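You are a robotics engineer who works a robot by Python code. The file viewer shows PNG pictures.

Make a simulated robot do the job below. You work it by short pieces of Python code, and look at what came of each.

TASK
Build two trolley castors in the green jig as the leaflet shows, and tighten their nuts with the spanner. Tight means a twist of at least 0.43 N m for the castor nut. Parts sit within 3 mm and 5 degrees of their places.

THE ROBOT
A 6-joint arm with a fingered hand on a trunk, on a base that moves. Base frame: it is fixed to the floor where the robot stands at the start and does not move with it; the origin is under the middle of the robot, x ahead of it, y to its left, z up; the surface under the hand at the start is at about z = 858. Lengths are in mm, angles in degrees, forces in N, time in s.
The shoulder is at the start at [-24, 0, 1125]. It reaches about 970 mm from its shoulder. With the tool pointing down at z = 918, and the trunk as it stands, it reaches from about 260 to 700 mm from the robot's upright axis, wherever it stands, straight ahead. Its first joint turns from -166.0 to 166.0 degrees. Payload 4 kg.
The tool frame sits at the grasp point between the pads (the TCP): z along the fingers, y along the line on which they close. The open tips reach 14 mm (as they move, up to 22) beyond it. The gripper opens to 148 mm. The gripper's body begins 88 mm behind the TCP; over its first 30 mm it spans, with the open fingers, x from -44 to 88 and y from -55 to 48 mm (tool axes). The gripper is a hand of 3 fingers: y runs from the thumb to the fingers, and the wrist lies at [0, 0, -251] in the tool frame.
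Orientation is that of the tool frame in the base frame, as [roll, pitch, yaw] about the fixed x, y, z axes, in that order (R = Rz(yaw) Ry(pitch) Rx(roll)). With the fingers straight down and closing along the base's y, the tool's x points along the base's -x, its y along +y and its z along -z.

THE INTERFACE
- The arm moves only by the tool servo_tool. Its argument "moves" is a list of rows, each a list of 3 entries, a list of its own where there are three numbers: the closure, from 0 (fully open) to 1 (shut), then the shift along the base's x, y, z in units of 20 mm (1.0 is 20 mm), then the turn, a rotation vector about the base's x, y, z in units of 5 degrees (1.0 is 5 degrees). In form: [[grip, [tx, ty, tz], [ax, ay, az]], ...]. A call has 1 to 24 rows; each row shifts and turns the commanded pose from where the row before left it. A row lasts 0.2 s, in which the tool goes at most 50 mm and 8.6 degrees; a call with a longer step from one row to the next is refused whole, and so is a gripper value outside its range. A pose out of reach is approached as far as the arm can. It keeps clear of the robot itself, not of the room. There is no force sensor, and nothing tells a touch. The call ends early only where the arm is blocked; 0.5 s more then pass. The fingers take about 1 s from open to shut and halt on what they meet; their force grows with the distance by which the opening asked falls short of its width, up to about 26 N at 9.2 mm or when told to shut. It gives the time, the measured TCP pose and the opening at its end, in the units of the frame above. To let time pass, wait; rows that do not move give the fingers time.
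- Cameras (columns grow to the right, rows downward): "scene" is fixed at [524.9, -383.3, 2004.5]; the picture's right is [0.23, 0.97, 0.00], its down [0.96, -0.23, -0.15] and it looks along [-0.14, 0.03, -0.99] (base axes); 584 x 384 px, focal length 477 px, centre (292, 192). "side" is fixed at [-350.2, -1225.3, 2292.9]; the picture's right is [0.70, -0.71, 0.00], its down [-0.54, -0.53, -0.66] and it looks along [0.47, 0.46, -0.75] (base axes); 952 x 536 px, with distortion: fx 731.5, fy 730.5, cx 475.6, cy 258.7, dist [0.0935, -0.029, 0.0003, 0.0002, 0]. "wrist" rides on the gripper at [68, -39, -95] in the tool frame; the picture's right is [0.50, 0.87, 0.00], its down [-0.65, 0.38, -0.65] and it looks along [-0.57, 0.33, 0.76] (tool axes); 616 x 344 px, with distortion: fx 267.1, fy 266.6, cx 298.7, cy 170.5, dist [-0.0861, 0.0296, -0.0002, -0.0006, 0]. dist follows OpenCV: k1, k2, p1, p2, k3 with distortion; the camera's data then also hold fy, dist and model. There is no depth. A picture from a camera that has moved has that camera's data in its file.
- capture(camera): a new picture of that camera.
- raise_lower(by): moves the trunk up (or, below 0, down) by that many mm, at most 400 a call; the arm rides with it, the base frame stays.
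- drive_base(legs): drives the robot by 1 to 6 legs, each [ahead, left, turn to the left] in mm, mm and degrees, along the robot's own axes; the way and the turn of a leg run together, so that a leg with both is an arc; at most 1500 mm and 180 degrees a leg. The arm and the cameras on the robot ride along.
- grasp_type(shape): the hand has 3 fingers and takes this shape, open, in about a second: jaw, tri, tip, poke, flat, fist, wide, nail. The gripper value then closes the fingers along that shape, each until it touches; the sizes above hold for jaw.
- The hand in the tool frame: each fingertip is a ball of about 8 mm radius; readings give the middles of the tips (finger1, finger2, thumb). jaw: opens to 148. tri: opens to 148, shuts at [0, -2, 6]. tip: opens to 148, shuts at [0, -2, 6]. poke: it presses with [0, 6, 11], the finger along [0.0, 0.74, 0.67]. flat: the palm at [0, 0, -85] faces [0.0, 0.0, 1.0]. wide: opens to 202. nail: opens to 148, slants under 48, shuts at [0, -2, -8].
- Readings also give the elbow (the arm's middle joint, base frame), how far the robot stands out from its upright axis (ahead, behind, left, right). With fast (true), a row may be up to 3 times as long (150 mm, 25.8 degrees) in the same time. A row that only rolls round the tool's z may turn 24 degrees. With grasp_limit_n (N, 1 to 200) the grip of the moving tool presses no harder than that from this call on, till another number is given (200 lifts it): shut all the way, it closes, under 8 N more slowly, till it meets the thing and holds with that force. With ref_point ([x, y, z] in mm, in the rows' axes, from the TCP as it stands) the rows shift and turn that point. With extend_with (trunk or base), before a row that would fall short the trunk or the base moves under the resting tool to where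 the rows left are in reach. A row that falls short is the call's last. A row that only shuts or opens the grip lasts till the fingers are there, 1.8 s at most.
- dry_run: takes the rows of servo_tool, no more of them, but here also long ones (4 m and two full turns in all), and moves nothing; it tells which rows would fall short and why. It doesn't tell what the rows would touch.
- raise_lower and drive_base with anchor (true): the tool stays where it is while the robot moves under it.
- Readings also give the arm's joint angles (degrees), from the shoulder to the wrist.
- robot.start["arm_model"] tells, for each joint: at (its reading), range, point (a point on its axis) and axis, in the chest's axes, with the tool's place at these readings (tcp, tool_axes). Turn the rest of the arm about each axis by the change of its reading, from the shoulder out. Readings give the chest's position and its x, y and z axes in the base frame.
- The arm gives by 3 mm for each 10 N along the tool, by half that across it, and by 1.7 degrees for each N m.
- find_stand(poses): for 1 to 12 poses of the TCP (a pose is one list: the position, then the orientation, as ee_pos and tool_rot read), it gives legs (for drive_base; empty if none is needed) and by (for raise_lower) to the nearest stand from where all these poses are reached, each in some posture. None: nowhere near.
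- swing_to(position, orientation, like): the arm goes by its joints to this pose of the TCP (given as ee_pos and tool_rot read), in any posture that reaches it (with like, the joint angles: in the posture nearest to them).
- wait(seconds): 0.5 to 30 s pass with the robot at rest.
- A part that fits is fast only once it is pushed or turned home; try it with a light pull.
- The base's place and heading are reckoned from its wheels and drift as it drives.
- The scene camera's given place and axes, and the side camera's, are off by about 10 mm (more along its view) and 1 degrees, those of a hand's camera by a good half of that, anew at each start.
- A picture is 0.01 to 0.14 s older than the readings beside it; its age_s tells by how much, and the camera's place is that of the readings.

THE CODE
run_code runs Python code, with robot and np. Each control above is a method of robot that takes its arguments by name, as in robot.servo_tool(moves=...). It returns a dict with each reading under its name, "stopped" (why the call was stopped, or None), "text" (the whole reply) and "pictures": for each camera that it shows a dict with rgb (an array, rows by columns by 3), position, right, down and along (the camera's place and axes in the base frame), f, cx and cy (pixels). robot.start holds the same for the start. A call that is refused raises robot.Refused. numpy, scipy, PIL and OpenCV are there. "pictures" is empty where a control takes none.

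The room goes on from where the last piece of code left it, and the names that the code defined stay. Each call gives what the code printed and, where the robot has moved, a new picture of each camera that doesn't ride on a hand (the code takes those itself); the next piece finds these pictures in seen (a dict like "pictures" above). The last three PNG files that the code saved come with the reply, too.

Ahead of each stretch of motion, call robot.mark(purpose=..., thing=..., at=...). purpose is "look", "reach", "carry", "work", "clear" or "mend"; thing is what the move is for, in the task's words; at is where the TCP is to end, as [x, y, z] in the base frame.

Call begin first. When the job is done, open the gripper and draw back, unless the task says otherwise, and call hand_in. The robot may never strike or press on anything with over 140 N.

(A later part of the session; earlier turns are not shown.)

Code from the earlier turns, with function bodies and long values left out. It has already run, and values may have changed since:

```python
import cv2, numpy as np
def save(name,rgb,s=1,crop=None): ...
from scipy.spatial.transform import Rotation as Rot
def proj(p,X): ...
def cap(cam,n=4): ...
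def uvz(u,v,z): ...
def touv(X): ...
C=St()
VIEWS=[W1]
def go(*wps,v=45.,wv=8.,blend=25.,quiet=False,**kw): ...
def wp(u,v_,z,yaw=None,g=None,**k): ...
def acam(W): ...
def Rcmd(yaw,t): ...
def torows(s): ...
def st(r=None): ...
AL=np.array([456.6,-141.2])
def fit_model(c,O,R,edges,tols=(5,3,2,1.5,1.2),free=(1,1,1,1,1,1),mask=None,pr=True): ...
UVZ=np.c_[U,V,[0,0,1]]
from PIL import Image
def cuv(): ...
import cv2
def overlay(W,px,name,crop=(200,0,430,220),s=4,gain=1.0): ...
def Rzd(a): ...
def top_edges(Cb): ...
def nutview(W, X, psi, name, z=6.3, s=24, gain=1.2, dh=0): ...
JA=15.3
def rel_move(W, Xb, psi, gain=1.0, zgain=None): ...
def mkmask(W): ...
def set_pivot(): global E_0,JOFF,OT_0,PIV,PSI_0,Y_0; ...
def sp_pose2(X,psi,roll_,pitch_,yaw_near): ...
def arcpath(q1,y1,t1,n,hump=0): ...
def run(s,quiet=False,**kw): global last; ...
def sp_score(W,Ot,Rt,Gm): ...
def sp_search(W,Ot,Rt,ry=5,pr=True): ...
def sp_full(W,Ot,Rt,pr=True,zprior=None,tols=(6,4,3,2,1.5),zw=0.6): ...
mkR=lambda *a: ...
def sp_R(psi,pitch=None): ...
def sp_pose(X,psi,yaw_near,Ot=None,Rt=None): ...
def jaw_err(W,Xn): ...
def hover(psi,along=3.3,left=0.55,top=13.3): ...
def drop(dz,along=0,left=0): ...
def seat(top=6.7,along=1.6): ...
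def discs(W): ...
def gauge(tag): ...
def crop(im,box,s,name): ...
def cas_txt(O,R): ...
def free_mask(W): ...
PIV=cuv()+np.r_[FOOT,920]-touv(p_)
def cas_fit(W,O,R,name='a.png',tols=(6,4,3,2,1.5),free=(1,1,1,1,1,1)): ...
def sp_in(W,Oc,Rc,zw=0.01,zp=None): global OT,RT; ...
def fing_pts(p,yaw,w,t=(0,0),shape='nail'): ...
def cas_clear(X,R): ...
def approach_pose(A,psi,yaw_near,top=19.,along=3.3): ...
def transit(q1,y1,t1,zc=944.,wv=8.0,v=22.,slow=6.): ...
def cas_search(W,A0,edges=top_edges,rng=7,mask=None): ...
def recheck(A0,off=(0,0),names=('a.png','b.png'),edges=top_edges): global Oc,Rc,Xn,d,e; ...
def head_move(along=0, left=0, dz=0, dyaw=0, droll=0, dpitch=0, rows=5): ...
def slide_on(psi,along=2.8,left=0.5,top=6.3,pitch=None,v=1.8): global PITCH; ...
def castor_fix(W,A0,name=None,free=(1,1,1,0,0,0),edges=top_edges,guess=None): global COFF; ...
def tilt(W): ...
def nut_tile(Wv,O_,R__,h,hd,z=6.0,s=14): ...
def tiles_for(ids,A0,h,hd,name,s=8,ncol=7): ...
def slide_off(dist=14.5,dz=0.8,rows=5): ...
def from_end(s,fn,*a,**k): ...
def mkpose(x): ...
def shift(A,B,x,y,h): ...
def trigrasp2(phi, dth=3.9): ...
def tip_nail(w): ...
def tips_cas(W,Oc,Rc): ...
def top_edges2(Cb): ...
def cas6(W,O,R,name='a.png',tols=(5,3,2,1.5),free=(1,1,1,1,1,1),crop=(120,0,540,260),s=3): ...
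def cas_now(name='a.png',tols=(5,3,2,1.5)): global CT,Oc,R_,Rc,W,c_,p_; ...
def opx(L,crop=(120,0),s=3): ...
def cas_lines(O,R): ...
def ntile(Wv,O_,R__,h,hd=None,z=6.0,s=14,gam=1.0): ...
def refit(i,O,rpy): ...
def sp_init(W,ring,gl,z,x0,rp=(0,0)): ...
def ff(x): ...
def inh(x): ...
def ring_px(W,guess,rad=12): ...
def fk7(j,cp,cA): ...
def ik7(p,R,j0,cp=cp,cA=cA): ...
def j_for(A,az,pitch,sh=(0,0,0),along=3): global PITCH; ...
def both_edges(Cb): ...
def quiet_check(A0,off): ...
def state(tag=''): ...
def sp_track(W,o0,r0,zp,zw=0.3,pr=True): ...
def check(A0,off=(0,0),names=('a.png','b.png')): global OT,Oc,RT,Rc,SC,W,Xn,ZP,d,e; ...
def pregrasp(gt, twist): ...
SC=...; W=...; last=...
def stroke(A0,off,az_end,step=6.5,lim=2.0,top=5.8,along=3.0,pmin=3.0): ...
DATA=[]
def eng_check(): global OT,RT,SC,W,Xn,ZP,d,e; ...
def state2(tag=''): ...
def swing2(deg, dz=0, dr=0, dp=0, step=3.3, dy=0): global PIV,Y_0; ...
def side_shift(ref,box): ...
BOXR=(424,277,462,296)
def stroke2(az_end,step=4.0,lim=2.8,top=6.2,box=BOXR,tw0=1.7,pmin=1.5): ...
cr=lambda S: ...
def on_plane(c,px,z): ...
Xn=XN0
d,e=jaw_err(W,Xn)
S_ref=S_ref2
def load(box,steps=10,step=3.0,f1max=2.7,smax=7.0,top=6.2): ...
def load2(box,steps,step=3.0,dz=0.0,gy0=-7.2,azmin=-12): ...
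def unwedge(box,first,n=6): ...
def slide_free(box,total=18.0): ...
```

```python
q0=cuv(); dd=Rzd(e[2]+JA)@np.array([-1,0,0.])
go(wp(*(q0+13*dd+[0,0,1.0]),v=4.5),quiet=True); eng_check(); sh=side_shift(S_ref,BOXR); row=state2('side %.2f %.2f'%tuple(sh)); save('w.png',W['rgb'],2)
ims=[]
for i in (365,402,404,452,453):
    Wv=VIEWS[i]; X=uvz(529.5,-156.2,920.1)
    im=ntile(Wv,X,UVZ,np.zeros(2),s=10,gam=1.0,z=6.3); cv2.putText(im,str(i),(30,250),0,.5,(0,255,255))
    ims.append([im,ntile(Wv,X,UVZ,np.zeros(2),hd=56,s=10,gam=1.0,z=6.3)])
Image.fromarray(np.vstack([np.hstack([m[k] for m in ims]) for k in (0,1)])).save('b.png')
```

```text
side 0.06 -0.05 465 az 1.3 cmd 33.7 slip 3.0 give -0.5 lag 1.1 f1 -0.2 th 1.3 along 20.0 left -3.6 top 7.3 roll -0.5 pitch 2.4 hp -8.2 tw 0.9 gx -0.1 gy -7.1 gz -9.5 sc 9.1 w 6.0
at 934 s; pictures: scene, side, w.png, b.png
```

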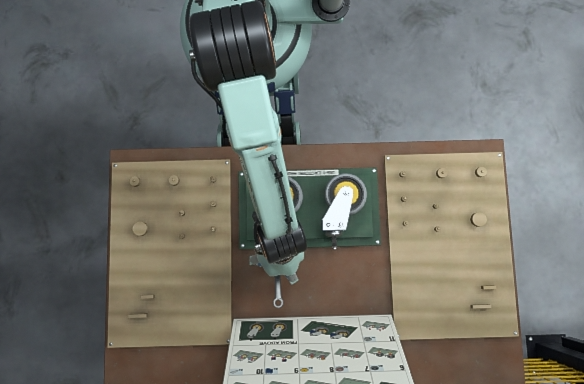

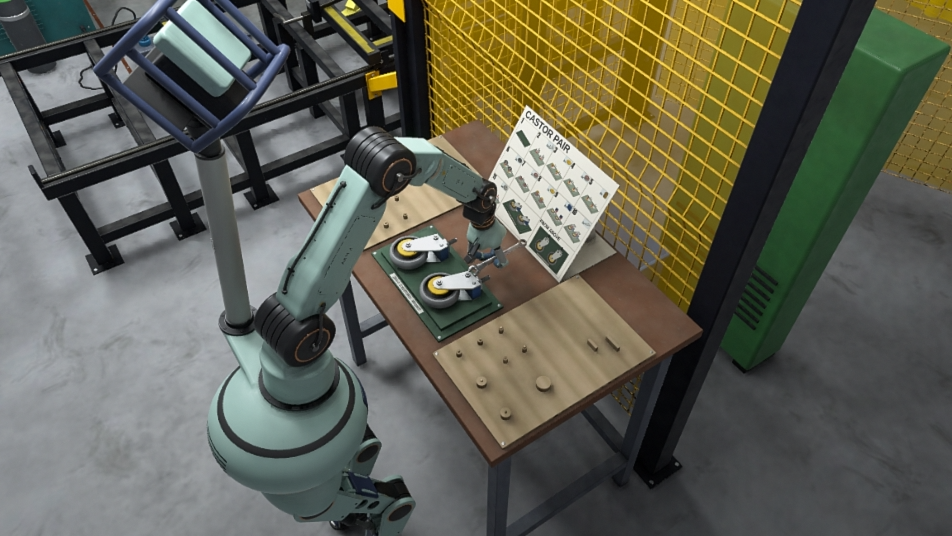

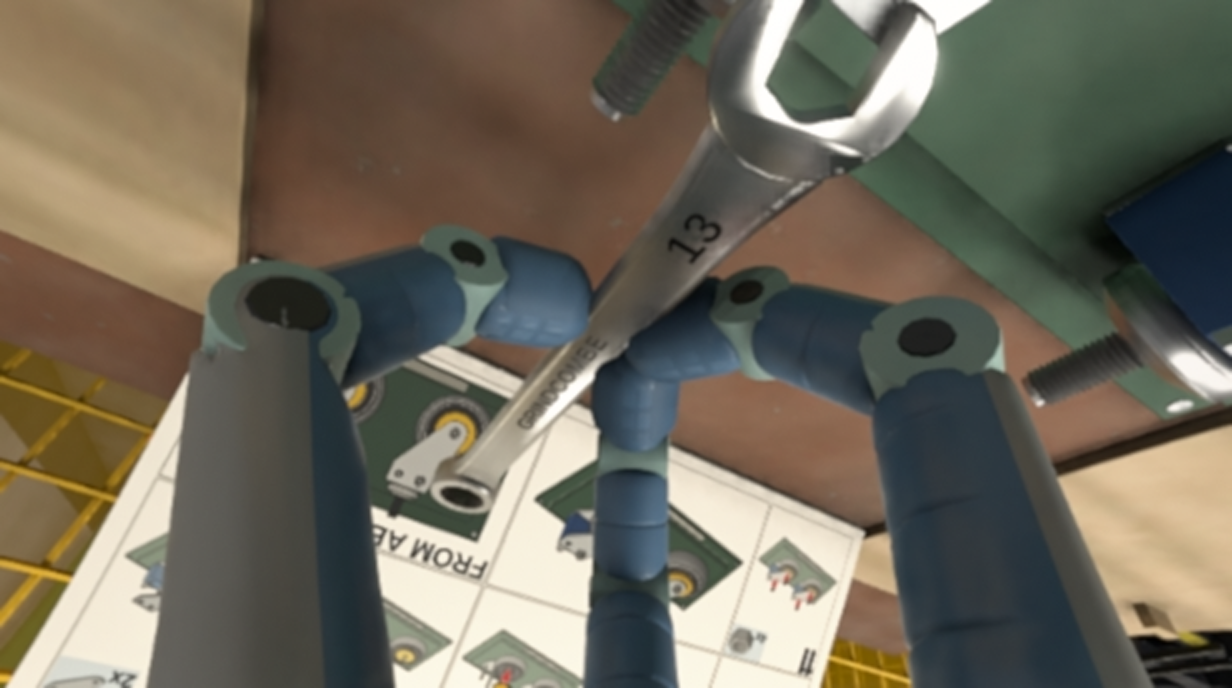

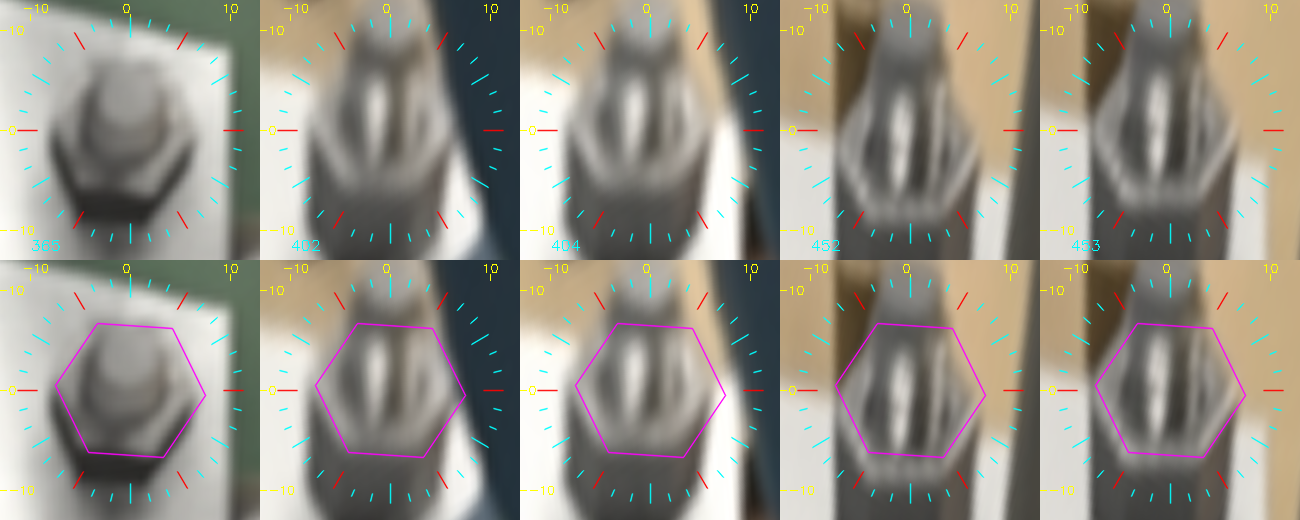

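```python
PITCH=2.8; XN0=uvz(529.3,-156.0,920.0); Xn=XN0
Xb=Xn+UVZ@Rzd(281.2+JA)@np.array([-19.0,-0.5,8.5])
q,y,t=rel_move(W,Xb,281.2); print(q,y,t)
cp=np.array(last['chest position']);cA=np.array(last['chest axes']).T
j0=np.array(last['joint angles']); j0[6]=-165
print(ik7(uvz(*q),Rcmd(y,t).as_matrix(),j0,cp,cA).round(1), ik7(uvz(*(q+Rzd(281.2+JA)@[17,0,-2])),Rcmd(y,t).as_matrix(),j0,cp,cA).round(1))
s=transit(q,y,t,zc=946.,wv=8.0,v=24.,slow=5.); print(len(s))
print(robot.dry_run(moves=torows(s))['text'])
```

```text
[500.33080208 -79.94952062 923.84555204] 268.5969353241346 [11.32482125 -0.94575739]
[ -31.5   26.8    0.   108.3   10.    32.1 -167.9] [ -29.4   26.8    0.   108.6   10.8   32.2 -170.6]
18
every row is in reach
fingertips at the last pose, as now bent (base frame): [[469.0, -184.0, 931.0], [469.0, -175.0, 933.0], [493.0, -180.0, 932.0]]
at 934 s; pictures: scene, side
```

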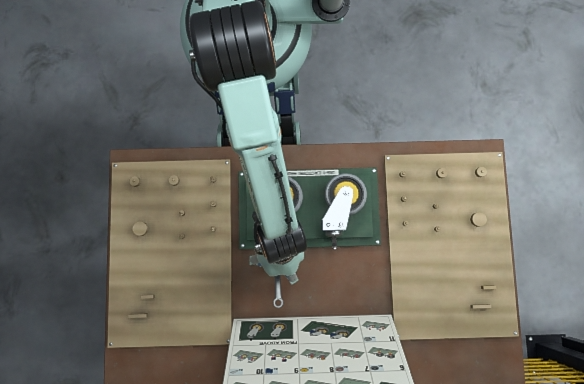

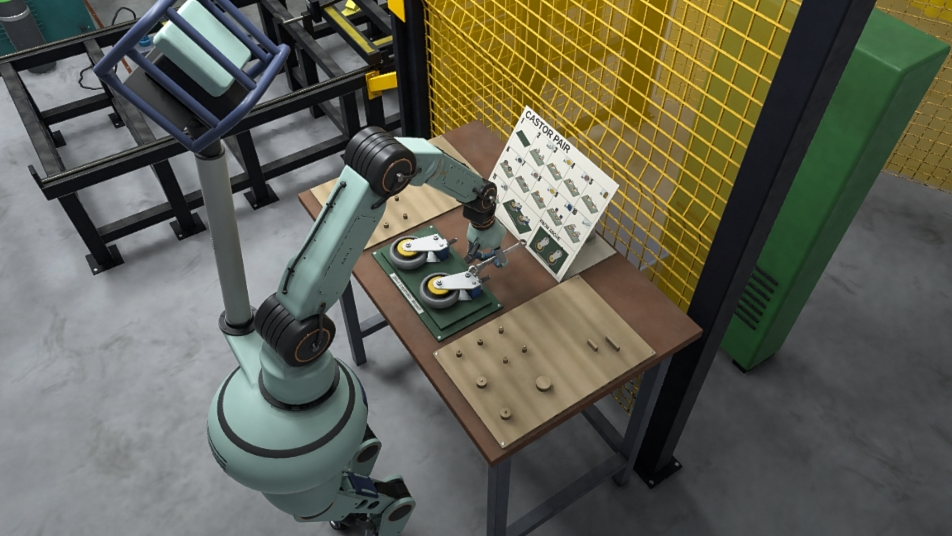

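```python
s=transit(q+[0,0,14],y,t,zc=943.,wv=8.2,v=24.,slow=5.)
s=np.vstack([s]+[np.r_[uvz(*(q+[0,0,h])),y,1.0,t] for h in (8.5,3.5,0)])
robot.mark(purpose="carry",thing="spanner",at=list(uvz(*q)))
run(s)
COFF=np.array([0.8,1.2,0.]); check(AL,(72,-16),names=('a.png',None)); print(touv(Xn))
```

```text
t938.8 uvz [501.  -77.7 924.9] err [0.7 2.3 1.1] yaw 268.6 rerr [-0.26 -0.05 -0.08] w 6.1 J6 -166.7 tips [[3.7, 5.2, -7.8], [-4.9, 5.1, -7.4], [0.6, -18.7, -6.3]]
view 466
true [500.87 -77.41 924.87] E [0.54 2.54 1.03] cam-ee [-0.3  0.6 -0.1] rot [-0.37  0.03 -0.06]
jaw [ 61.12  -9.78 -18.17] rpy [-5.01 -8.78  1.26] grip [-0.2  -7.58 -9.28] score 0.94
res 0.34 20 / 206 castor off [-1.95  1.99 -0.53]
nut from jaw centre: along 17.42, left -2.59; jaw top over plate 12.27; roll -1.4 pitch 2.2 psi 281.36
[ 526.70940197 -154.95955212  919.66897879]
at 939 s; pictures: scene, side, a.png
```

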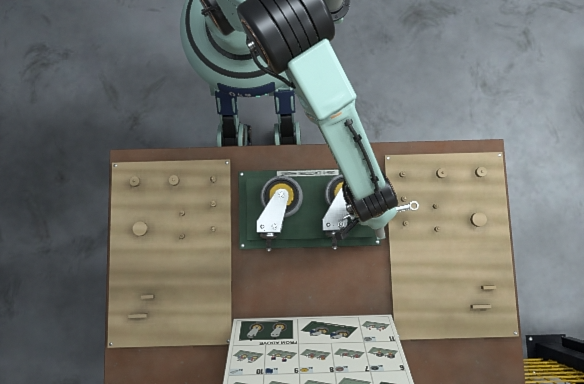

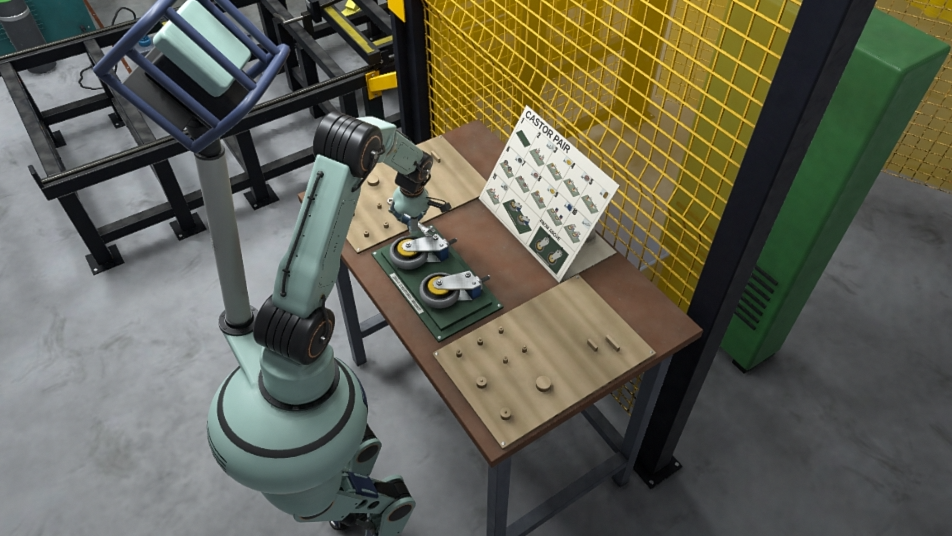

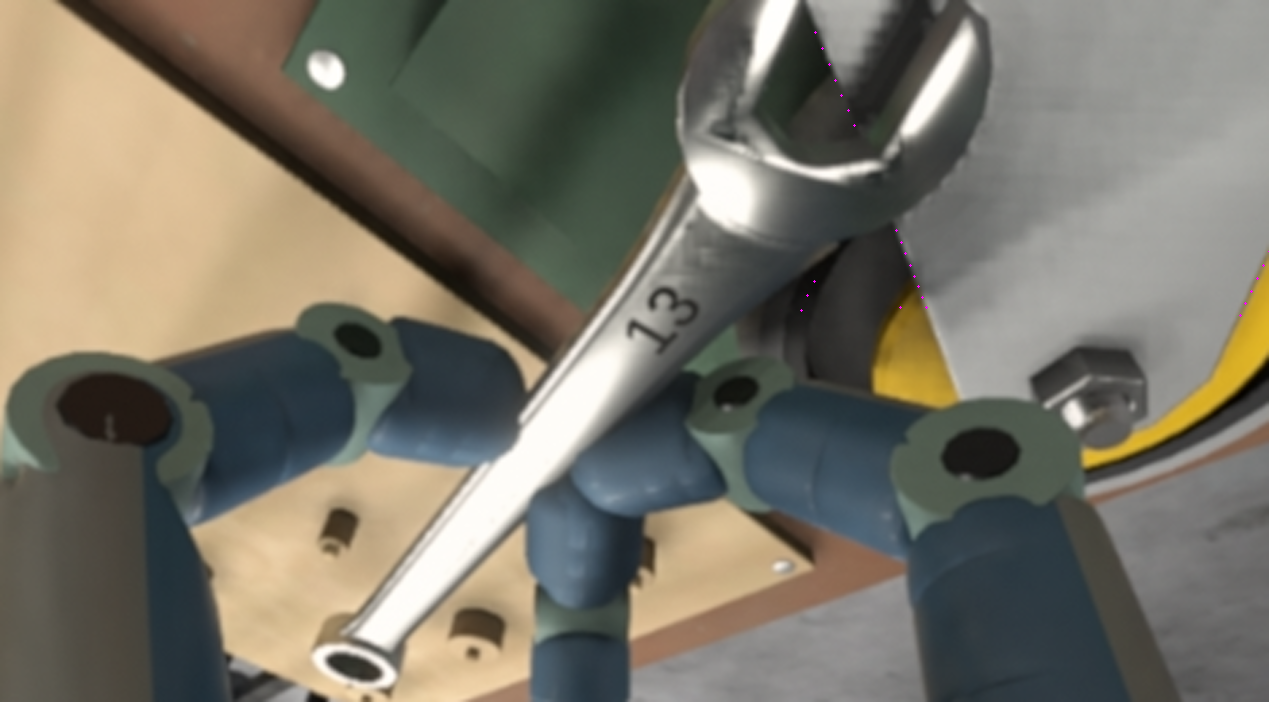

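```python
c_,p_,R_=acam(W); mk0=mkmask(W)
mk=lambda px:mk0(px)|((np.asarray(px)[...,0]>512)&(np.asarray(px)[...,1]<185))|((np.asarray(px)[...,0]>420)&(np.asarray(px)[...,0]<460)&(np.asarray(px)[...,1]>85)&(np.asarray(px)[...,1]<145))
for du in (-2,0,2):
    for fr in ((1,1,1,0,0,0),(1,1,1,0,0,1)):
        O2,R2,px=fit_model(c_,uvz(AL[0]+du,AL[1]+1.5,920),UVZ@Rzd(0.1),top_edges,(5,3,2,1.5),fr,mask=mk)
        print(du,(touv(O2)-np.r_[AL,920.2]).round(2),Rot.from_matrix(UVZ.T@R2).as_euler('xyz',degrees=True)[2].round(2),touv(O2+R2@[72,-16,0]).round(2))
a=np.radians(np.arange(0,360,20)); ex=np.c_[3.2*np.cos(a),3.2*np.sin(a),10.8+0*a]
ok=(px[:,0]>0)&(px[:,0]<615)&(px[:,1]>0)&(px[:,1]<343); px=px[ok]
overlay(W,[px[mk(px)],proj(c_,O2+ex@R2.T)],'a.png',(350,0,616,210),4.5)
```

```text
res 0.43 39 / 206
-2 [-0.04  1.59  0.09] 0.1 [ 528.58 -155.48  920.29]
res 0.17 48 / 207
-2 [-1.86  2.36 -0.67] -0.4 [ 526.63 -155.34  919.53]
res 0.43 39 / 206
0 [-0.03  1.6   0.1 ] 0.1 [ 528.6  -155.48  920.3 ]
res 0.21 58 / 207
0 [-0.08  1.86  0.09] -0.33 [ 528.43 -155.75  920.29]
res 0.42 40 / 206
2 [-0.05  1.61  0.06] 0.1 [ 528.57 -155.47  920.26]
res 0.19 58 / 207
2 [-0.06  1.86  0.1 ] -0.32 [ 528.44 -155.75  920.3 ]
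at 939 s; pictures: a.png
```

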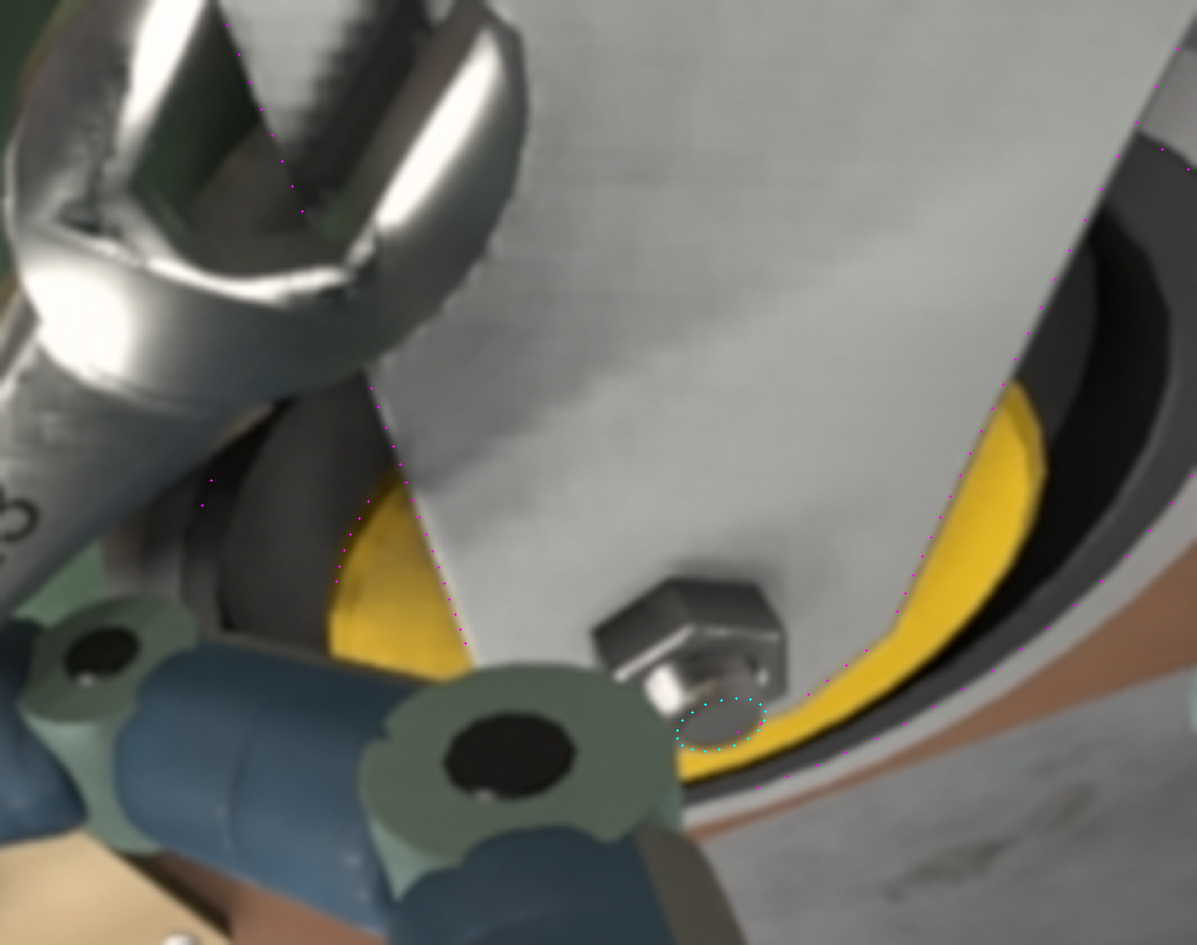

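```python
XN0=O2+R2@[72,-16,0]; Xn=XN0; d,e=jaw_err(W,Xn)
robot.mark(purpose="work",thing="left castor's block nut",at=list(C.p+UVZ@(Rzd(296)@[16,0,-5])))
PITCH=2.2
qa,y,t=rel_move(W,Xn+UVZ@Rzd(280.9+JA)@np.array([-17.0,-0.5,6.6]),280.9); qb,_,_=rel_move(W,Xn+UVZ@Rzd(280.9+JA)@np.array([-2.6,-0.5,6.0]),280.9)
print(qa-cuv(),y-C.yaw,t-C.t)
go(wp(*qa,y,1.0,v=2.2,t=t,b=0.5),wp(*qb,y,1.0,v=2.4,t=t),wv=1.5)
eng_check(); S_ref=cap('side',4); set_pivot(); D_0=discs(W); row=state2(); 
nutview(W,Xn,e[2],'b.png',gain=0.95); save('w.png',W['rgb'],2)
Image.fromarray(cv2.resize(S_ref['rgb'][215:285,380:470],None,fx=8,fy=8,interpolation=cv2.INTER_CUBIC)).save('a.png')
```

```text
nut from jaw centre: along 18.91, left -1.39; jaw top over plate 11.64; roll -1.4 pitch 2.2 psi 281.36
[-0.00923216 -2.2342491  -4.848438  ] -0.401800494024144 [ 0.58273162 -1.34332711]
t940.9 uvz [506.9 -93.  918.3] err [ 0.2  2.1 -0.1] yaw 268.2 rerr [-0.27  0.22  0.02] w 6.1 J6 -169.9 tips [[3.7, 5.2, -7.8], [-4.9, 5.1, -7.4], [0.6, -18.7, -6.3]]
 467 az 101.0 cmd 0.0 slip 0.0 give 0.0 lag 0.0 f1 0.0 th 0.0 along 2.4 left 0.5 top 5.0 roll 0.4 pitch 2.3 hp -8.6 tw 1.3 gx -0.2 gy -7.7 gz -9.4 sc 9.4 w 6.1
at 941 s; pictures: scene, side, b.png, w.png, a.png
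```

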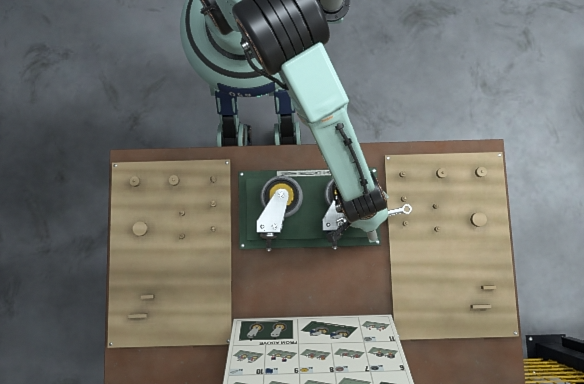

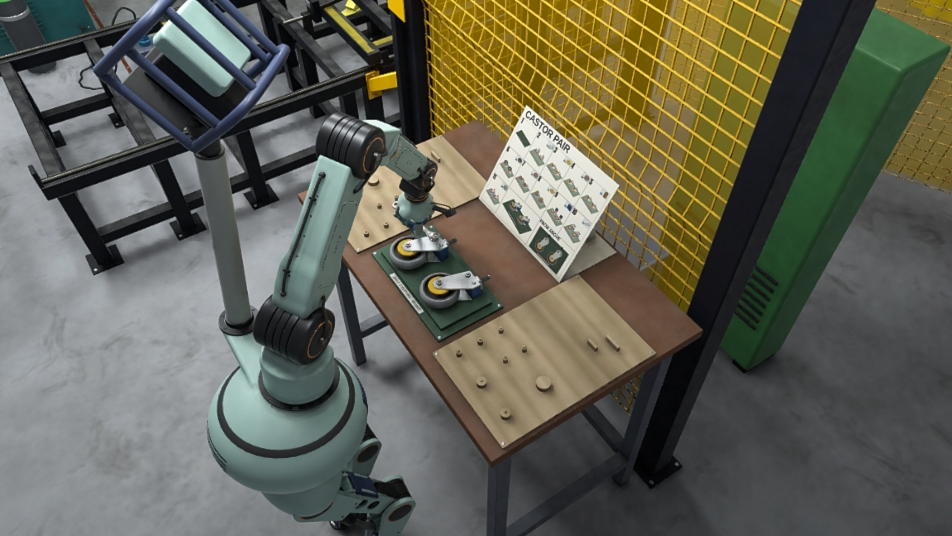

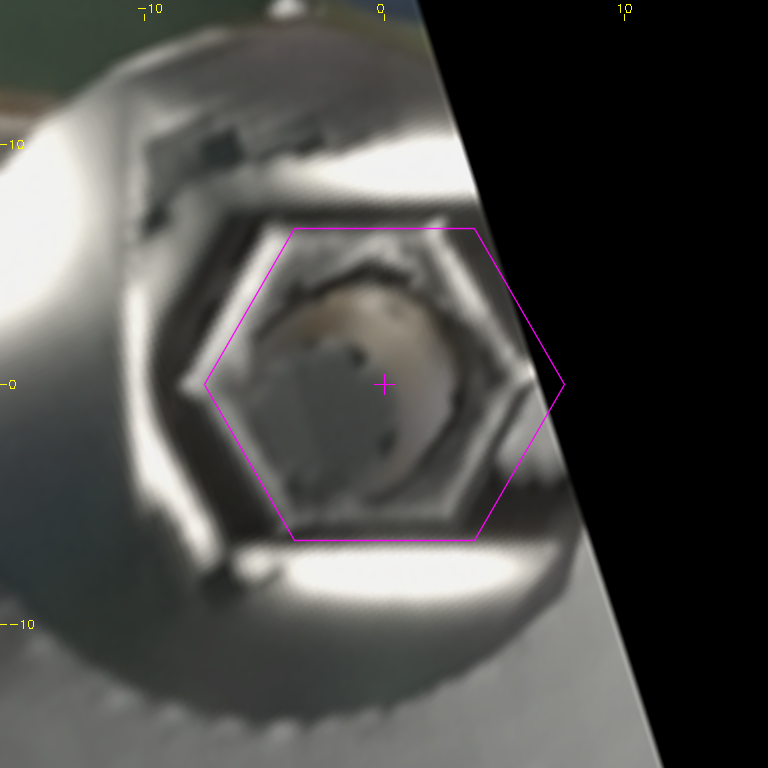

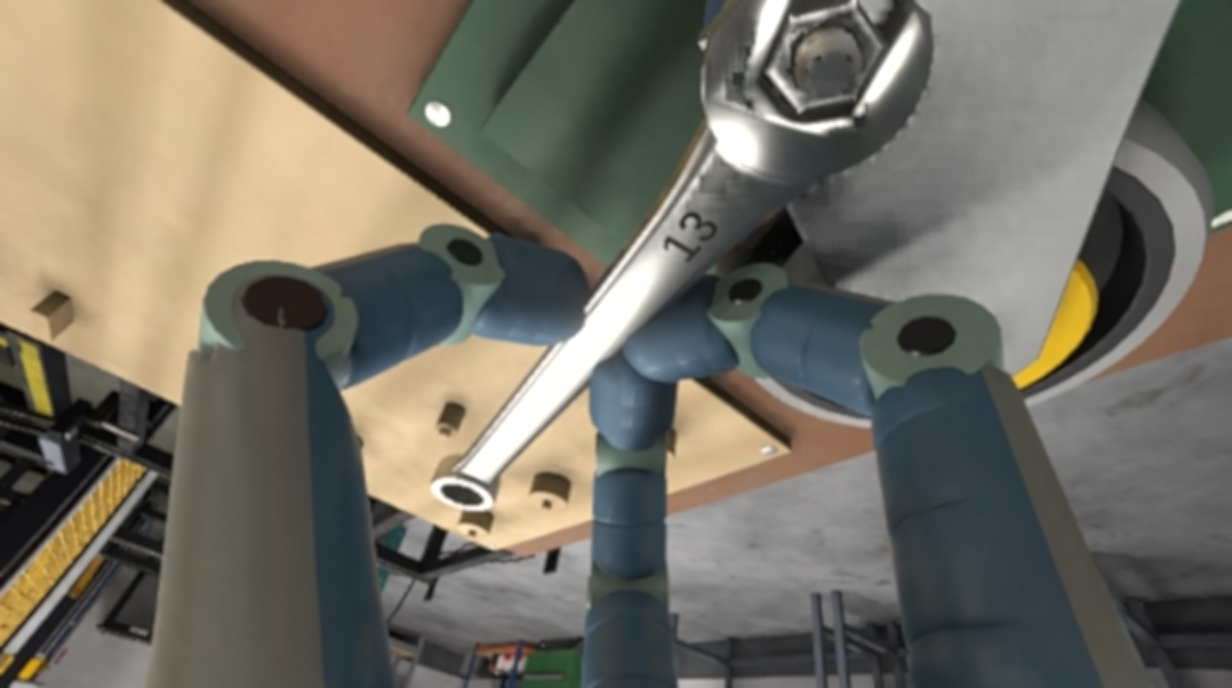

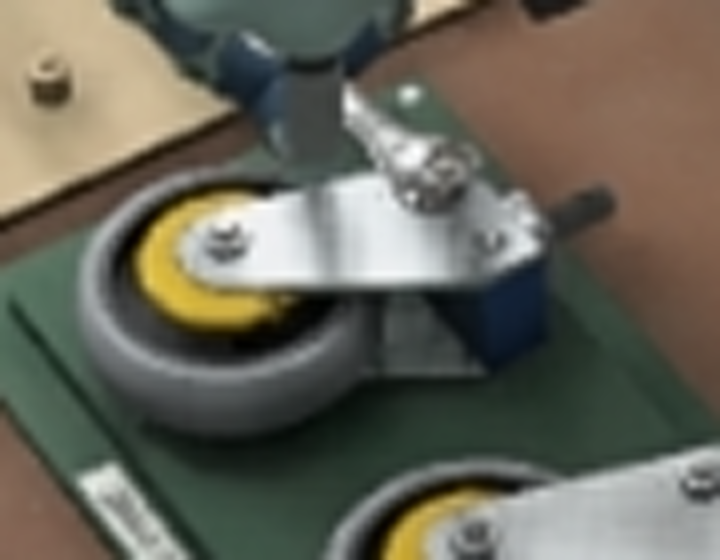

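```python
import inspect
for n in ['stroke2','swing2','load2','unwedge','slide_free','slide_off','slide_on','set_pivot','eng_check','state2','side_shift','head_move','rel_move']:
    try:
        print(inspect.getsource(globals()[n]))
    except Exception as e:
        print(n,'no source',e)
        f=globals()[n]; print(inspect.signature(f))
```

```text
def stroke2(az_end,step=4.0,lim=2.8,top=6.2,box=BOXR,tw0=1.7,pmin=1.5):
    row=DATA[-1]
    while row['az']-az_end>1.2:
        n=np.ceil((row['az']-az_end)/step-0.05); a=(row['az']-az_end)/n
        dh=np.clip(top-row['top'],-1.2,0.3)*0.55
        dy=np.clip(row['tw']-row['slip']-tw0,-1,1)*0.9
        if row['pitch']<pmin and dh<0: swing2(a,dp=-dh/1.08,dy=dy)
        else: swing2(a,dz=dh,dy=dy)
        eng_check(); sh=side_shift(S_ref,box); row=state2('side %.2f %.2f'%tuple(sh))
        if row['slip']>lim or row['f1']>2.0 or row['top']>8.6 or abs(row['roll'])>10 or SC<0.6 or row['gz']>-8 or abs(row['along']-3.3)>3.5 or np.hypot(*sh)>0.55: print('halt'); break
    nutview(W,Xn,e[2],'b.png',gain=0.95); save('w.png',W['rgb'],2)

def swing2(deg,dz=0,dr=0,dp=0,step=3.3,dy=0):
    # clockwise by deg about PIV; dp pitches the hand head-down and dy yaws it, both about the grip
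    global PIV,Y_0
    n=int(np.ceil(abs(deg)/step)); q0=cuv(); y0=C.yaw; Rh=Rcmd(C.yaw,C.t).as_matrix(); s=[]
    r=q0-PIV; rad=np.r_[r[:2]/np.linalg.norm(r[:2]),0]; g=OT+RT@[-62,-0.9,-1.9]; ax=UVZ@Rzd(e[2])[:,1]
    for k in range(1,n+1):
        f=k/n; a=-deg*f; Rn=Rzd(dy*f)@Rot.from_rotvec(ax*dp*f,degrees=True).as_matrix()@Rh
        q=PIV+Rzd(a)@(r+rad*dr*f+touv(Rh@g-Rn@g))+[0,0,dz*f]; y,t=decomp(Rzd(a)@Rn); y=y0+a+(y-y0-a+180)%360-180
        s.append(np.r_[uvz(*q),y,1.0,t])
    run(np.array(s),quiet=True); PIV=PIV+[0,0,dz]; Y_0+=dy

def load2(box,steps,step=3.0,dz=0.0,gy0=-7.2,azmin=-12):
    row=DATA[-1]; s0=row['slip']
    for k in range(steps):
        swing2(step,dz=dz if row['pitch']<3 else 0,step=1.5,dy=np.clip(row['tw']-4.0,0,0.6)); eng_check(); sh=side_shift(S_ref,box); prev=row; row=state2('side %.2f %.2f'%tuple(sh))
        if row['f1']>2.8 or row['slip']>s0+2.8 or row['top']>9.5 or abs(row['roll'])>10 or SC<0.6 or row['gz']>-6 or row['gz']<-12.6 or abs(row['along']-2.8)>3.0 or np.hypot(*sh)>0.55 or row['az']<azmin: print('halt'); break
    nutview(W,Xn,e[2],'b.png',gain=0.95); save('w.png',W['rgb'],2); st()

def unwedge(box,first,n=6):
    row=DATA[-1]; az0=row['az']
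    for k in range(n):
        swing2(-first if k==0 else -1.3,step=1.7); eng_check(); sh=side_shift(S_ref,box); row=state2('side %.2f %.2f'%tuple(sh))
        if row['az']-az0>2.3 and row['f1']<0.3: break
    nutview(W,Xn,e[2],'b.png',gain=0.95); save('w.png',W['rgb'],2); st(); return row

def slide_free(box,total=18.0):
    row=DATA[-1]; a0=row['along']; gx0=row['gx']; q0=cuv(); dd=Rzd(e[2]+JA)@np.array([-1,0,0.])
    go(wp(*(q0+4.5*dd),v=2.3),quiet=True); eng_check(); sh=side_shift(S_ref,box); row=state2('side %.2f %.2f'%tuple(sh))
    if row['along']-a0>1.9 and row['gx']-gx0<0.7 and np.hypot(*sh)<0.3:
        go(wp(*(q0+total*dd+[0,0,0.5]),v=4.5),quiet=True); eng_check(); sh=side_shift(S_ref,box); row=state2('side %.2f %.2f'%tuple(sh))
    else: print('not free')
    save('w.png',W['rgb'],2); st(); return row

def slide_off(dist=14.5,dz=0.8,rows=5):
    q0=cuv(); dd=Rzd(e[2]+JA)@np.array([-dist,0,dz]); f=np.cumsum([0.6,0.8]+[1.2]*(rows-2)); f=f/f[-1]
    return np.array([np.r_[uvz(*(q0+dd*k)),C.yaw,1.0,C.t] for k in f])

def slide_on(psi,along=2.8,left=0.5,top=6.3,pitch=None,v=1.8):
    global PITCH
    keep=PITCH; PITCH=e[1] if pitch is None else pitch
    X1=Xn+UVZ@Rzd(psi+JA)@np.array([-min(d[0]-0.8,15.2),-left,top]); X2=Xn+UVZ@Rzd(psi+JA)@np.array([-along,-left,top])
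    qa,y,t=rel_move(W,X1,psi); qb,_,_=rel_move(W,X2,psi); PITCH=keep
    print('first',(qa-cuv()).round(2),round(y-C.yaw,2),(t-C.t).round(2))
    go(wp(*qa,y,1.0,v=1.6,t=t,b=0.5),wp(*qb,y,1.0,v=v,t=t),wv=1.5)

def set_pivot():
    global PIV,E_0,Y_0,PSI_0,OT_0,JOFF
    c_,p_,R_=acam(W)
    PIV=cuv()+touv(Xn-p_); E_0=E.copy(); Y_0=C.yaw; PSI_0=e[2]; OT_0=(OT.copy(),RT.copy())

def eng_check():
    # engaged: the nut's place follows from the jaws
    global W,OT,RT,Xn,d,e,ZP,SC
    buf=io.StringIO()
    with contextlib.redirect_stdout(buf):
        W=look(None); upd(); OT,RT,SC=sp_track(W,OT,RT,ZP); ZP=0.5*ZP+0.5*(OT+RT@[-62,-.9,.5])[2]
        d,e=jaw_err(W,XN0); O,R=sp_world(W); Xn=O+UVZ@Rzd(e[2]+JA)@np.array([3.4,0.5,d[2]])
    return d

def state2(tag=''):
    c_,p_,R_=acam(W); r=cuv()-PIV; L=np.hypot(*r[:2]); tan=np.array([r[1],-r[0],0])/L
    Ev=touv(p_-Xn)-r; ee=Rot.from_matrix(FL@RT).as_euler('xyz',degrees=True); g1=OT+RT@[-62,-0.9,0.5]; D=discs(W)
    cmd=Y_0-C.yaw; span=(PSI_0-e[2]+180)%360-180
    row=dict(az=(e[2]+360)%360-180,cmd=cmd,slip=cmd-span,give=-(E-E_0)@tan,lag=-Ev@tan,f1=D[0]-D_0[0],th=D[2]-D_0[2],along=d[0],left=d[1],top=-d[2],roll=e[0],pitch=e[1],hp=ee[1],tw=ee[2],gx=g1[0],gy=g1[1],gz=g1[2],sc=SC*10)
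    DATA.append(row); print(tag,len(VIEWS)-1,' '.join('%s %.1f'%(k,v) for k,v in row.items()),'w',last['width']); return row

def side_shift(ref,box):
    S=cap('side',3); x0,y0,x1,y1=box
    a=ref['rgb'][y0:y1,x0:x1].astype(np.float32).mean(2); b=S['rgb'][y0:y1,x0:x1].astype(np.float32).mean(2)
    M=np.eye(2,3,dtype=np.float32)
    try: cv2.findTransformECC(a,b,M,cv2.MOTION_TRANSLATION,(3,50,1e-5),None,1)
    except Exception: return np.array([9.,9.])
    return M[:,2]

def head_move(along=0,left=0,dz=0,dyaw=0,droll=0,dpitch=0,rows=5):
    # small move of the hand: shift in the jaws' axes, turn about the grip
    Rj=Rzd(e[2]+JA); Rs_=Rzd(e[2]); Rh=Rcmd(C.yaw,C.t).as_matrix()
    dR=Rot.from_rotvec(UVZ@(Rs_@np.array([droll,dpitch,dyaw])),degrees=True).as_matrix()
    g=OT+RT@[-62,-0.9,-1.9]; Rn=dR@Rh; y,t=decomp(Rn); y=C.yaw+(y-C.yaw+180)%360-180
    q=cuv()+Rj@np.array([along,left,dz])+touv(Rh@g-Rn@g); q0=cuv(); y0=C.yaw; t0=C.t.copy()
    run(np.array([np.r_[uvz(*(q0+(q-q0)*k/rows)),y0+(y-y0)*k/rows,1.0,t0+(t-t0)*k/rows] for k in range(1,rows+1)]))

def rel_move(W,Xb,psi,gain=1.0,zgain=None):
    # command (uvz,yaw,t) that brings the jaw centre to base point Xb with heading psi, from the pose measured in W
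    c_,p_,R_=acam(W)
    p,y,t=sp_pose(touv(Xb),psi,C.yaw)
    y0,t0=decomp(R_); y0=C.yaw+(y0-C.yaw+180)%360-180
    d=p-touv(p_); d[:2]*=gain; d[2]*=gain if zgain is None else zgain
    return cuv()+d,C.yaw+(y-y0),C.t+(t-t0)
at 941 s; pictures: none, as the robot has not moved
```

```python
BOXL=(391,240,414,266)
S=cap('side',3)
im=S['rgb'].copy()
x0,y0,x1,y1=BOXL
crop=cv2.resize(np.ascontiguousarray(im[200:320,350:510]).astype(np.uint8),None,fx=6,fy=6,interpolation=cv2.INTER_CUBIC)
cv2.rectangle(crop,((x0-350)*6,(y0-200)*6),((x1-350)*6,(y1-200)*6),(255,0,0),1)
x0,y0,x1,y1=BOXR
cv2.rectangle(crop,((x0-350)*6,(y0-200)*6),((x1-350)*6,(y1-200)*6),(0,0,255),1)
from PIL import Image
Image.fromarray(crop).save('s.png')
print(side_shift(S_ref,BOXL))
eng_check(); state2('now'); save('w.png',W['rgb'],2); st()
for r in DATA[-45:]:
    print(' '.join('%s %.1f'%(k,v) for k,v in r.items()))
```

```text
[-0.00311436 -0.00105965]
now 468 az 101.0 cmd 0.0 slip 0.0 give 0.0 lag -0.0 f1 -0.0 th -0.0 along 2.4 left 0.5 top 5.0 roll 0.4 pitch 2.3 hp -8.6 tw 1.3 gx -0.2 gy -7.7 gz -9.4 sc 9.4 w 6.1
t940.9 uvz [506.9 -93.  918.3] err [ 0.2  2.1 -0.1] yaw 268.2 rerr [-0.27  0.22  0.02] w 6.1 J6 -169.9 tips [[3.7, 5.2, -7.8], [-4.9, 5.1, -7.4], [0.6, -18.7, -6.3]]
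az 5.2 cmd 72.0 slip 2.0 give 0.3 lag 1.9 f1 0.1 th 0.5 along 2.7 left -0.8 top 6.9 roll -0.7 pitch 3.2 hp -2.4 tw 3.1 gx -1.5 gy -7.6 gz -11.0 sc 8.8
az 1.0 cmd 76.4 slip 2.3 give 1.4 lag 2.2 f1 0.2 th 0.7 along 2.2 left 0.2 top 7.4 roll -0.1 pitch 3.1 hp -2.5 tw 3.6 gx -1.5 gy -7.5 gz -10.8 sc 8.8
az -3.0 cmd 80.9 slip 2.8 give 1.0 lag 2.6 f1 0.3 th 0.9 along 2.9 left -0.7 top 7.4 roll -0.2 pitch 2.2 hp -3.3 tw 3.8 gx -1.2 gy -7.5 gz -11.0 sc 8.8
az -4.9 cmd 83.4 slip 3.4 give 1.7 lag 3.3 f1 0.2 th 0.8 along 3.0 left -0.7 top 7.4 roll -0.1 pitch 1.7 hp -3.7 tw 4.9 gx -1.1 gy -7.5 gz -11.1 sc 8.9
az -7.9 cmd 86.4 slip 3.3 give 2.2 lag 3.2 f1 0.3 th 0.9 along 3.7 left -0.2 top 7.1 roll -0.2 pitch 2.5 hp -3.2 tw 4.7 gx -1.4 gy -7.3 gz -10.8 sc 8.9
az -10.0 cmd 89.4 slip 4.2 give 2.8 lag 4.2 f1 0.2 th 0.8 along 3.2 left -0.4 top 6.7 roll -0.2 pitch 1.9 hp -3.7 tw 5.7 gx -1.0 gy -7.4 gz -11.1 sc 8.9
az -13.0 cmd 92.4 slip 4.3 give 1.9 lag 4.2 f1 0.5 th 1.0 along 2.6 left -1.3 top 7.5 roll 0.1 pitch 1.4 hp -4.2 tw 5.7 gx -1.1 gy -7.3 gz -11.2 sc 8.8
az -16.5 cmd 95.4 slip 3.8 give 1.1 lag 3.6 f1 0.3 th 1.0 along 3.5 left -1.6 top 7.5 roll 0.1 pitch 1.1 hp -4.2 tw 5.3 gx -0.9 gy -7.3 gz -11.2 sc 8.5
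az -16.5 cmd 0.0 slip 0.0 give 0.0 lag -0.0 f1 0.3 th 1.0 along 3.5 left -1.6 top 7.5 roll 0.1 pitch 1.1 hp -4.2 tw 5.3 gx -0.9 gy -7.3 gz -11.2 sc 8.5
az -20.8 cmd 4.5 slip 0.2 give 0.8 lag -0.0 f1 -0.2 th 1.4 along 2.2 left -0.6 top 7.2 roll -0.7 pitch 1.3 hp -4.9 tw 4.5 gx -1.1 gy -7.1 gz -10.8 sc 8.6
az -25.0 cmd 9.1 slip 0.5 give 1.6 lag 0.4 f1 -0.0 th 1.5 along 3.7 left -0.3 top 7.2 roll 2.5 pitch 0.5 hp -5.4 tw 4.1 gx -1.1 gy -7.2 gz -10.9 sc 9.0
az -26.8 cmd 12.6 slip 2.3 give 1.1 lag 2.2 f1 -0.2 th 1.6 along 2.1 left -2.3 top 6.9 roll -5.2 pitch 2.3 hp -6.3 tw 4.9 gx -1.4 gy -6.8 gz -11.1 sc 8.6
az -29.3 cmd 16.7 slip 3.9 give 1.5 lag 4.1 f1 -0.4 th 1.8 along 2.3 left -3.8 top 9.9 roll -0.4 pitch -1.1 hp -8.5 tw 5.4 gx -0.7 gy -7.1 gz -12.0 sc 9.2
az -28.9 cmd 12.5 slip 0.0 give -1.1 lag 0.0 f1 -0.6 th 1.3 along 3.2 left -2.6 top 7.6 roll -1.7 pitch 0.6 hp -7.0 tw 2.1 gx -1.6 gy -7.2 gz -10.5 sc 9.0
az -28.7 cmd 12.5 slip 0.2 give -1.5 lag -1.9 f1 -0.4 th 1.1 along 4.8 left -1.3 top 6.1 roll -0.2 pitch 1.3 hp -5.7 tw 2.3 gx 0.7 gy -7.2 gz -10.3 sc 8.9
az -29.0 cmd 12.5 slip -0.1 give -1.2 lag -1.8 f1 -0.4 th 1.2 along 4.1 left -0.9 top 6.2 roll -0.4 pitch 1.7 hp -5.5 tw 1.9 gx 0.2 gy -7.0 gz -10.1 sc 8.9
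az -28.2 cmd -2.2 slip -1.4 give -0.4 lag -1.6 f1 -0.7 th 1.2 along 4.8 left 0.2 top 5.1 roll 0.1 pitch 0.8 hp -6.6 tw 0.6 gx 0.3 gy -7.1 gz -10.2 sc 8.8
az -27.1 cmd -3.5 slip -1.7 give -0.2 lag -1.7 f1 -0.7 th 1.1 along 6.8 left 0.3 top 5.2 roll -0.8 pitch 1.4 hp -6.3 tw 0.2 gx -0.1 gy -7.2 gz -10.1 sc 8.9
az -26.1 cmd -3.5 slip -0.7 give -0.1 lag -1.5 f1 -0.6 th 1.0 along 17.0 left -0.9 top 5.8 roll -0.7 pitch 1.6 hp -6.1 tw 1.2 gx -0.1 gy -7.4 gz -10.3 sc 8.8
az 32.1 cmd 0.0 slip 0.0 give 0.0 lag -0.0 f1 0.0 th 0.0 along 2.7 left 2.9 top 6.7 roll 0.1 pitch 4.8 hp -5.7 tw 0.1 gx -0.4 gy -7.2 gz -10.0 sc 9.2
az 30.6 cmd 3.0 slip 1.6 give 1.0 lag 1.6 f1 0.4 th 0.2 along 3.1 left -0.1 top 6.9 roll -0.0 pitch 4.0 hp -6.2 tw 1.5 gx -0.3 gy -7.1 gz -10.3 sc 9.3
az 28.2 cmd 6.0 slip 2.1 give 1.6 lag 1.4 f1 0.9 th 1.9 along 3.3 left 0.7 top 6.7 roll 0.2 pitch 4.2 hp -6.0 tw 2.0 gx -0.4 gy -6.2 gz -10.2 sc 9.1
az 25.7 cmd 9.0 slip 2.6 give 0.9 lag 2.1 f1 1.1 th 1.8 along 1.8 left -0.5 top 7.6 roll 0.2 pitch 3.9 hp -6.3 tw 2.8 gx -0.2 gy -6.4 gz -10.5 sc 9.2
az 24.3 cmd 10.6 slip 2.8 give 1.7 lag 2.3 f1 1.0 th 1.8 along 3.4 left -0.1 top 7.6 roll 0.2 pitch 4.1 hp -6.3 tw 2.5 gx -0.3 gy -6.3 gz -10.4 sc 9.2
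az 22.6 cmd 12.2 slip 2.8 give 1.1 lag 2.3 f1 1.0 th 1.8 along 2.0 left -0.5 top 8.3 roll -0.0 pitch 3.6 hp -6.6 tw 2.6 gx -0.2 gy -6.4 gz -10.6 sc 9.2
az 22.4 cmd 13.8 slip 4.1 give 1.5 lag 3.9 f1 1.1 th 1.8 along 2.1 left -1.7 top 7.7 roll -0.0 pitch 2.2 hp -8.1 tw 4.0 gx -0.4 gy -6.6 gz -11.1 sc 9.2
az 21.1 cmd 15.4 slip 4.4 give 3.8 lag 4.0 f1 1.5 th 2.3 along 2.8 left 0.4 top 7.4 roll 0.2 pitch 2.3 hp -7.8 tw 4.3 gx -0.2 gy -6.3 gz -11.1 sc 9.2
az 18.9 cmd 17.0 slip 3.8 give 2.2 lag 3.3 f1 1.4 th 2.4 along 1.8 left -0.3 top 8.4 roll 0.1 pitch 2.2 hp -7.9 tw 3.7 gx 0.2 gy -6.3 gz -11.3 sc 9.2
az 17.7 cmd 18.6 slip 4.3 give 2.6 lag 3.8 f1 1.3 th 2.4 along 1.6 left -0.4 top 8.2 roll -0.3 pitch 1.4 hp -8.8 tw 4.1 gx 0.1 gy -6.3 gz -11.4 sc 9.1
az 16.2 cmd 20.2 slip 4.3 give 2.3 lag 3.8 f1 1.4 th 2.4 along 2.3 left -0.8 top 7.4 roll 0.5 pitch 1.4 hp -8.6 tw 4.3 gx -0.1 gy -6.2 gz -11.2 sc 9.1
az 15.0 cmd 21.8 slip 4.7 give 2.4 lag 4.3 f1 1.4 th 2.4 along 2.1 left -1.2 top 8.2 roll 0.1 pitch 0.9 hp -9.2 tw 4.5 gx 0.0 gy -6.4 gz -11.5 sc 9.1
az 12.2 cmd 24.8 slip 4.9 give 3.3 lag 5.1 f1 1.5 th 2.5 along 0.8 left -0.8 top 9.4 roll 5.5 pitch -0.6 hp -9.5 tw 4.3 gx 0.4 gy -6.8 gz -12.1 sc 9.1
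az 10.1 cmd 27.8 slip 5.8 give 4.5 lag 5.5 f1 1.7 th 2.5 along 3.2 left -0.5 top 7.9 roll 0.5 pitch 1.7 hp -8.7 tw 4.6 gx 0.1 gy -6.3 gz -11.4 sc 9.0
az 6.9 cmd 30.8 slip 5.6 give 3.5 lag 5.2 f1 1.3 th 2.7 along 2.4 left -1.0 top 8.4 roll -0.4 pitch 2.1 hp -8.1 tw 3.8 gx 0.0 gy -6.1 gz -11.3 sc 9.1
az 3.4 cmd 33.8 slip 5.2 give 3.2 lag 4.6 f1 1.3 th 2.9 along 2.2 left -0.6 top 8.9 roll -0.5 pitch 1.5 hp -8.9 tw 3.7 gx 0.4 gy -6.2 gz -11.8 sc 9.0
az 0.6 cmd 36.8 slip 5.3 give 2.4 lag 4.6 f1 1.3 th 2.8 along 1.5 left -1.3 top 8.1 roll -0.4 pitch 2.6 hp -8.0 tw 4.1 gx 0.3 gy -6.0 gz -11.1 sc 9.0
az -1.3 cmd 39.8 slip 6.4 give 4.3 lag 5.8 f1 1.7 th 2.9 along 2.0 left -0.6 top 8.3 roll -1.0 pitch 3.1 hp -7.7 tw 4.8 gx 0.4 gy -5.9 gz -11.0 sc 9.2
az -3.4 cmd 42.8 slip 7.3 give 3.5 lag 6.7 f1 1.5 th 3.8 along 1.3 left -2.3 top 9.5 roll -1.7 pitch 2.8 hp -7.9 tw 5.3 gx 0.6 gy -5.9 gz -10.7 sc 9.2
az -1.9 cmd 36.3 slip 2.3 give 1.1 lag 2.1 f1 0.1 th 2.3 along 2.9 left -0.5 top 8.6 roll 0.4 pitch 2.8 hp -7.6 tw 0.5 gx 0.4 gy -6.9 gz -10.1 sc 8.9
az -1.8 cmd 35.0 slip 1.1 give 0.7 lag 0.6 f1 -0.1 th 2.3 along 3.3 left 0.6 top 7.5 roll 0.6 pitch 3.3 hp -7.1 tw -1.0 gx 0.0 gy -6.6 gz -9.6 sc 8.9
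az -0.9 cmd 33.7 slip 0.7 give 0.4 lag 0.3 f1 -0.2 th 2.2 along 3.7 left 0.6 top 7.2 roll 0.5 pitch 3.1 hp -7.3 tw -1.0 gx 0.0 gy -6.7 gz -9.7 sc 9.0
az -0.3 cmd 33.7 slip 1.4 give -0.3 lag 0.7 f1 -0.3 th 1.8 along 5.1 left -0.8 top 6.9 roll -0.2 pitch 2.4 hp -8.2 tw -0.8 gx 0.2 gy -7.1 gz -10.0 sc 8.8
az 1.3 cmd 33.7 slip 3.0 give -0.5 lag 1.1 f1 -0.2 th 1.3 along 20.0 left -3.6 top 7.3 roll -0.5 pitch 2.4 hp -8.2 tw 0.9 gx -0.1 gy -7.1 gz -9.5 sc 9.1
az 101.0 cmd 0.0 slip 0.0 give 0.0 lag 0.0 f1 0.0 th 0.0 along 2.4 left 0.5 top 5.0 roll 0.4 pitch 2.3 hp -8.6 tw 1.3 gx -0.2 gy -7.7 gz -9.4 sc 9.4
az 101.0 cmd 0.0 slip 0.0 give 0.0 lag -0.0 f1 -0.0 th -0.0 along 2.4 left 0.5 top 5.0 roll 0.4 pitch 2.3 hp -8.6 tw 1.3 gx -0.2 gy -7.7 gz -9.4 sc 9.4
at 941 s; pictures: s.png, w.png
```

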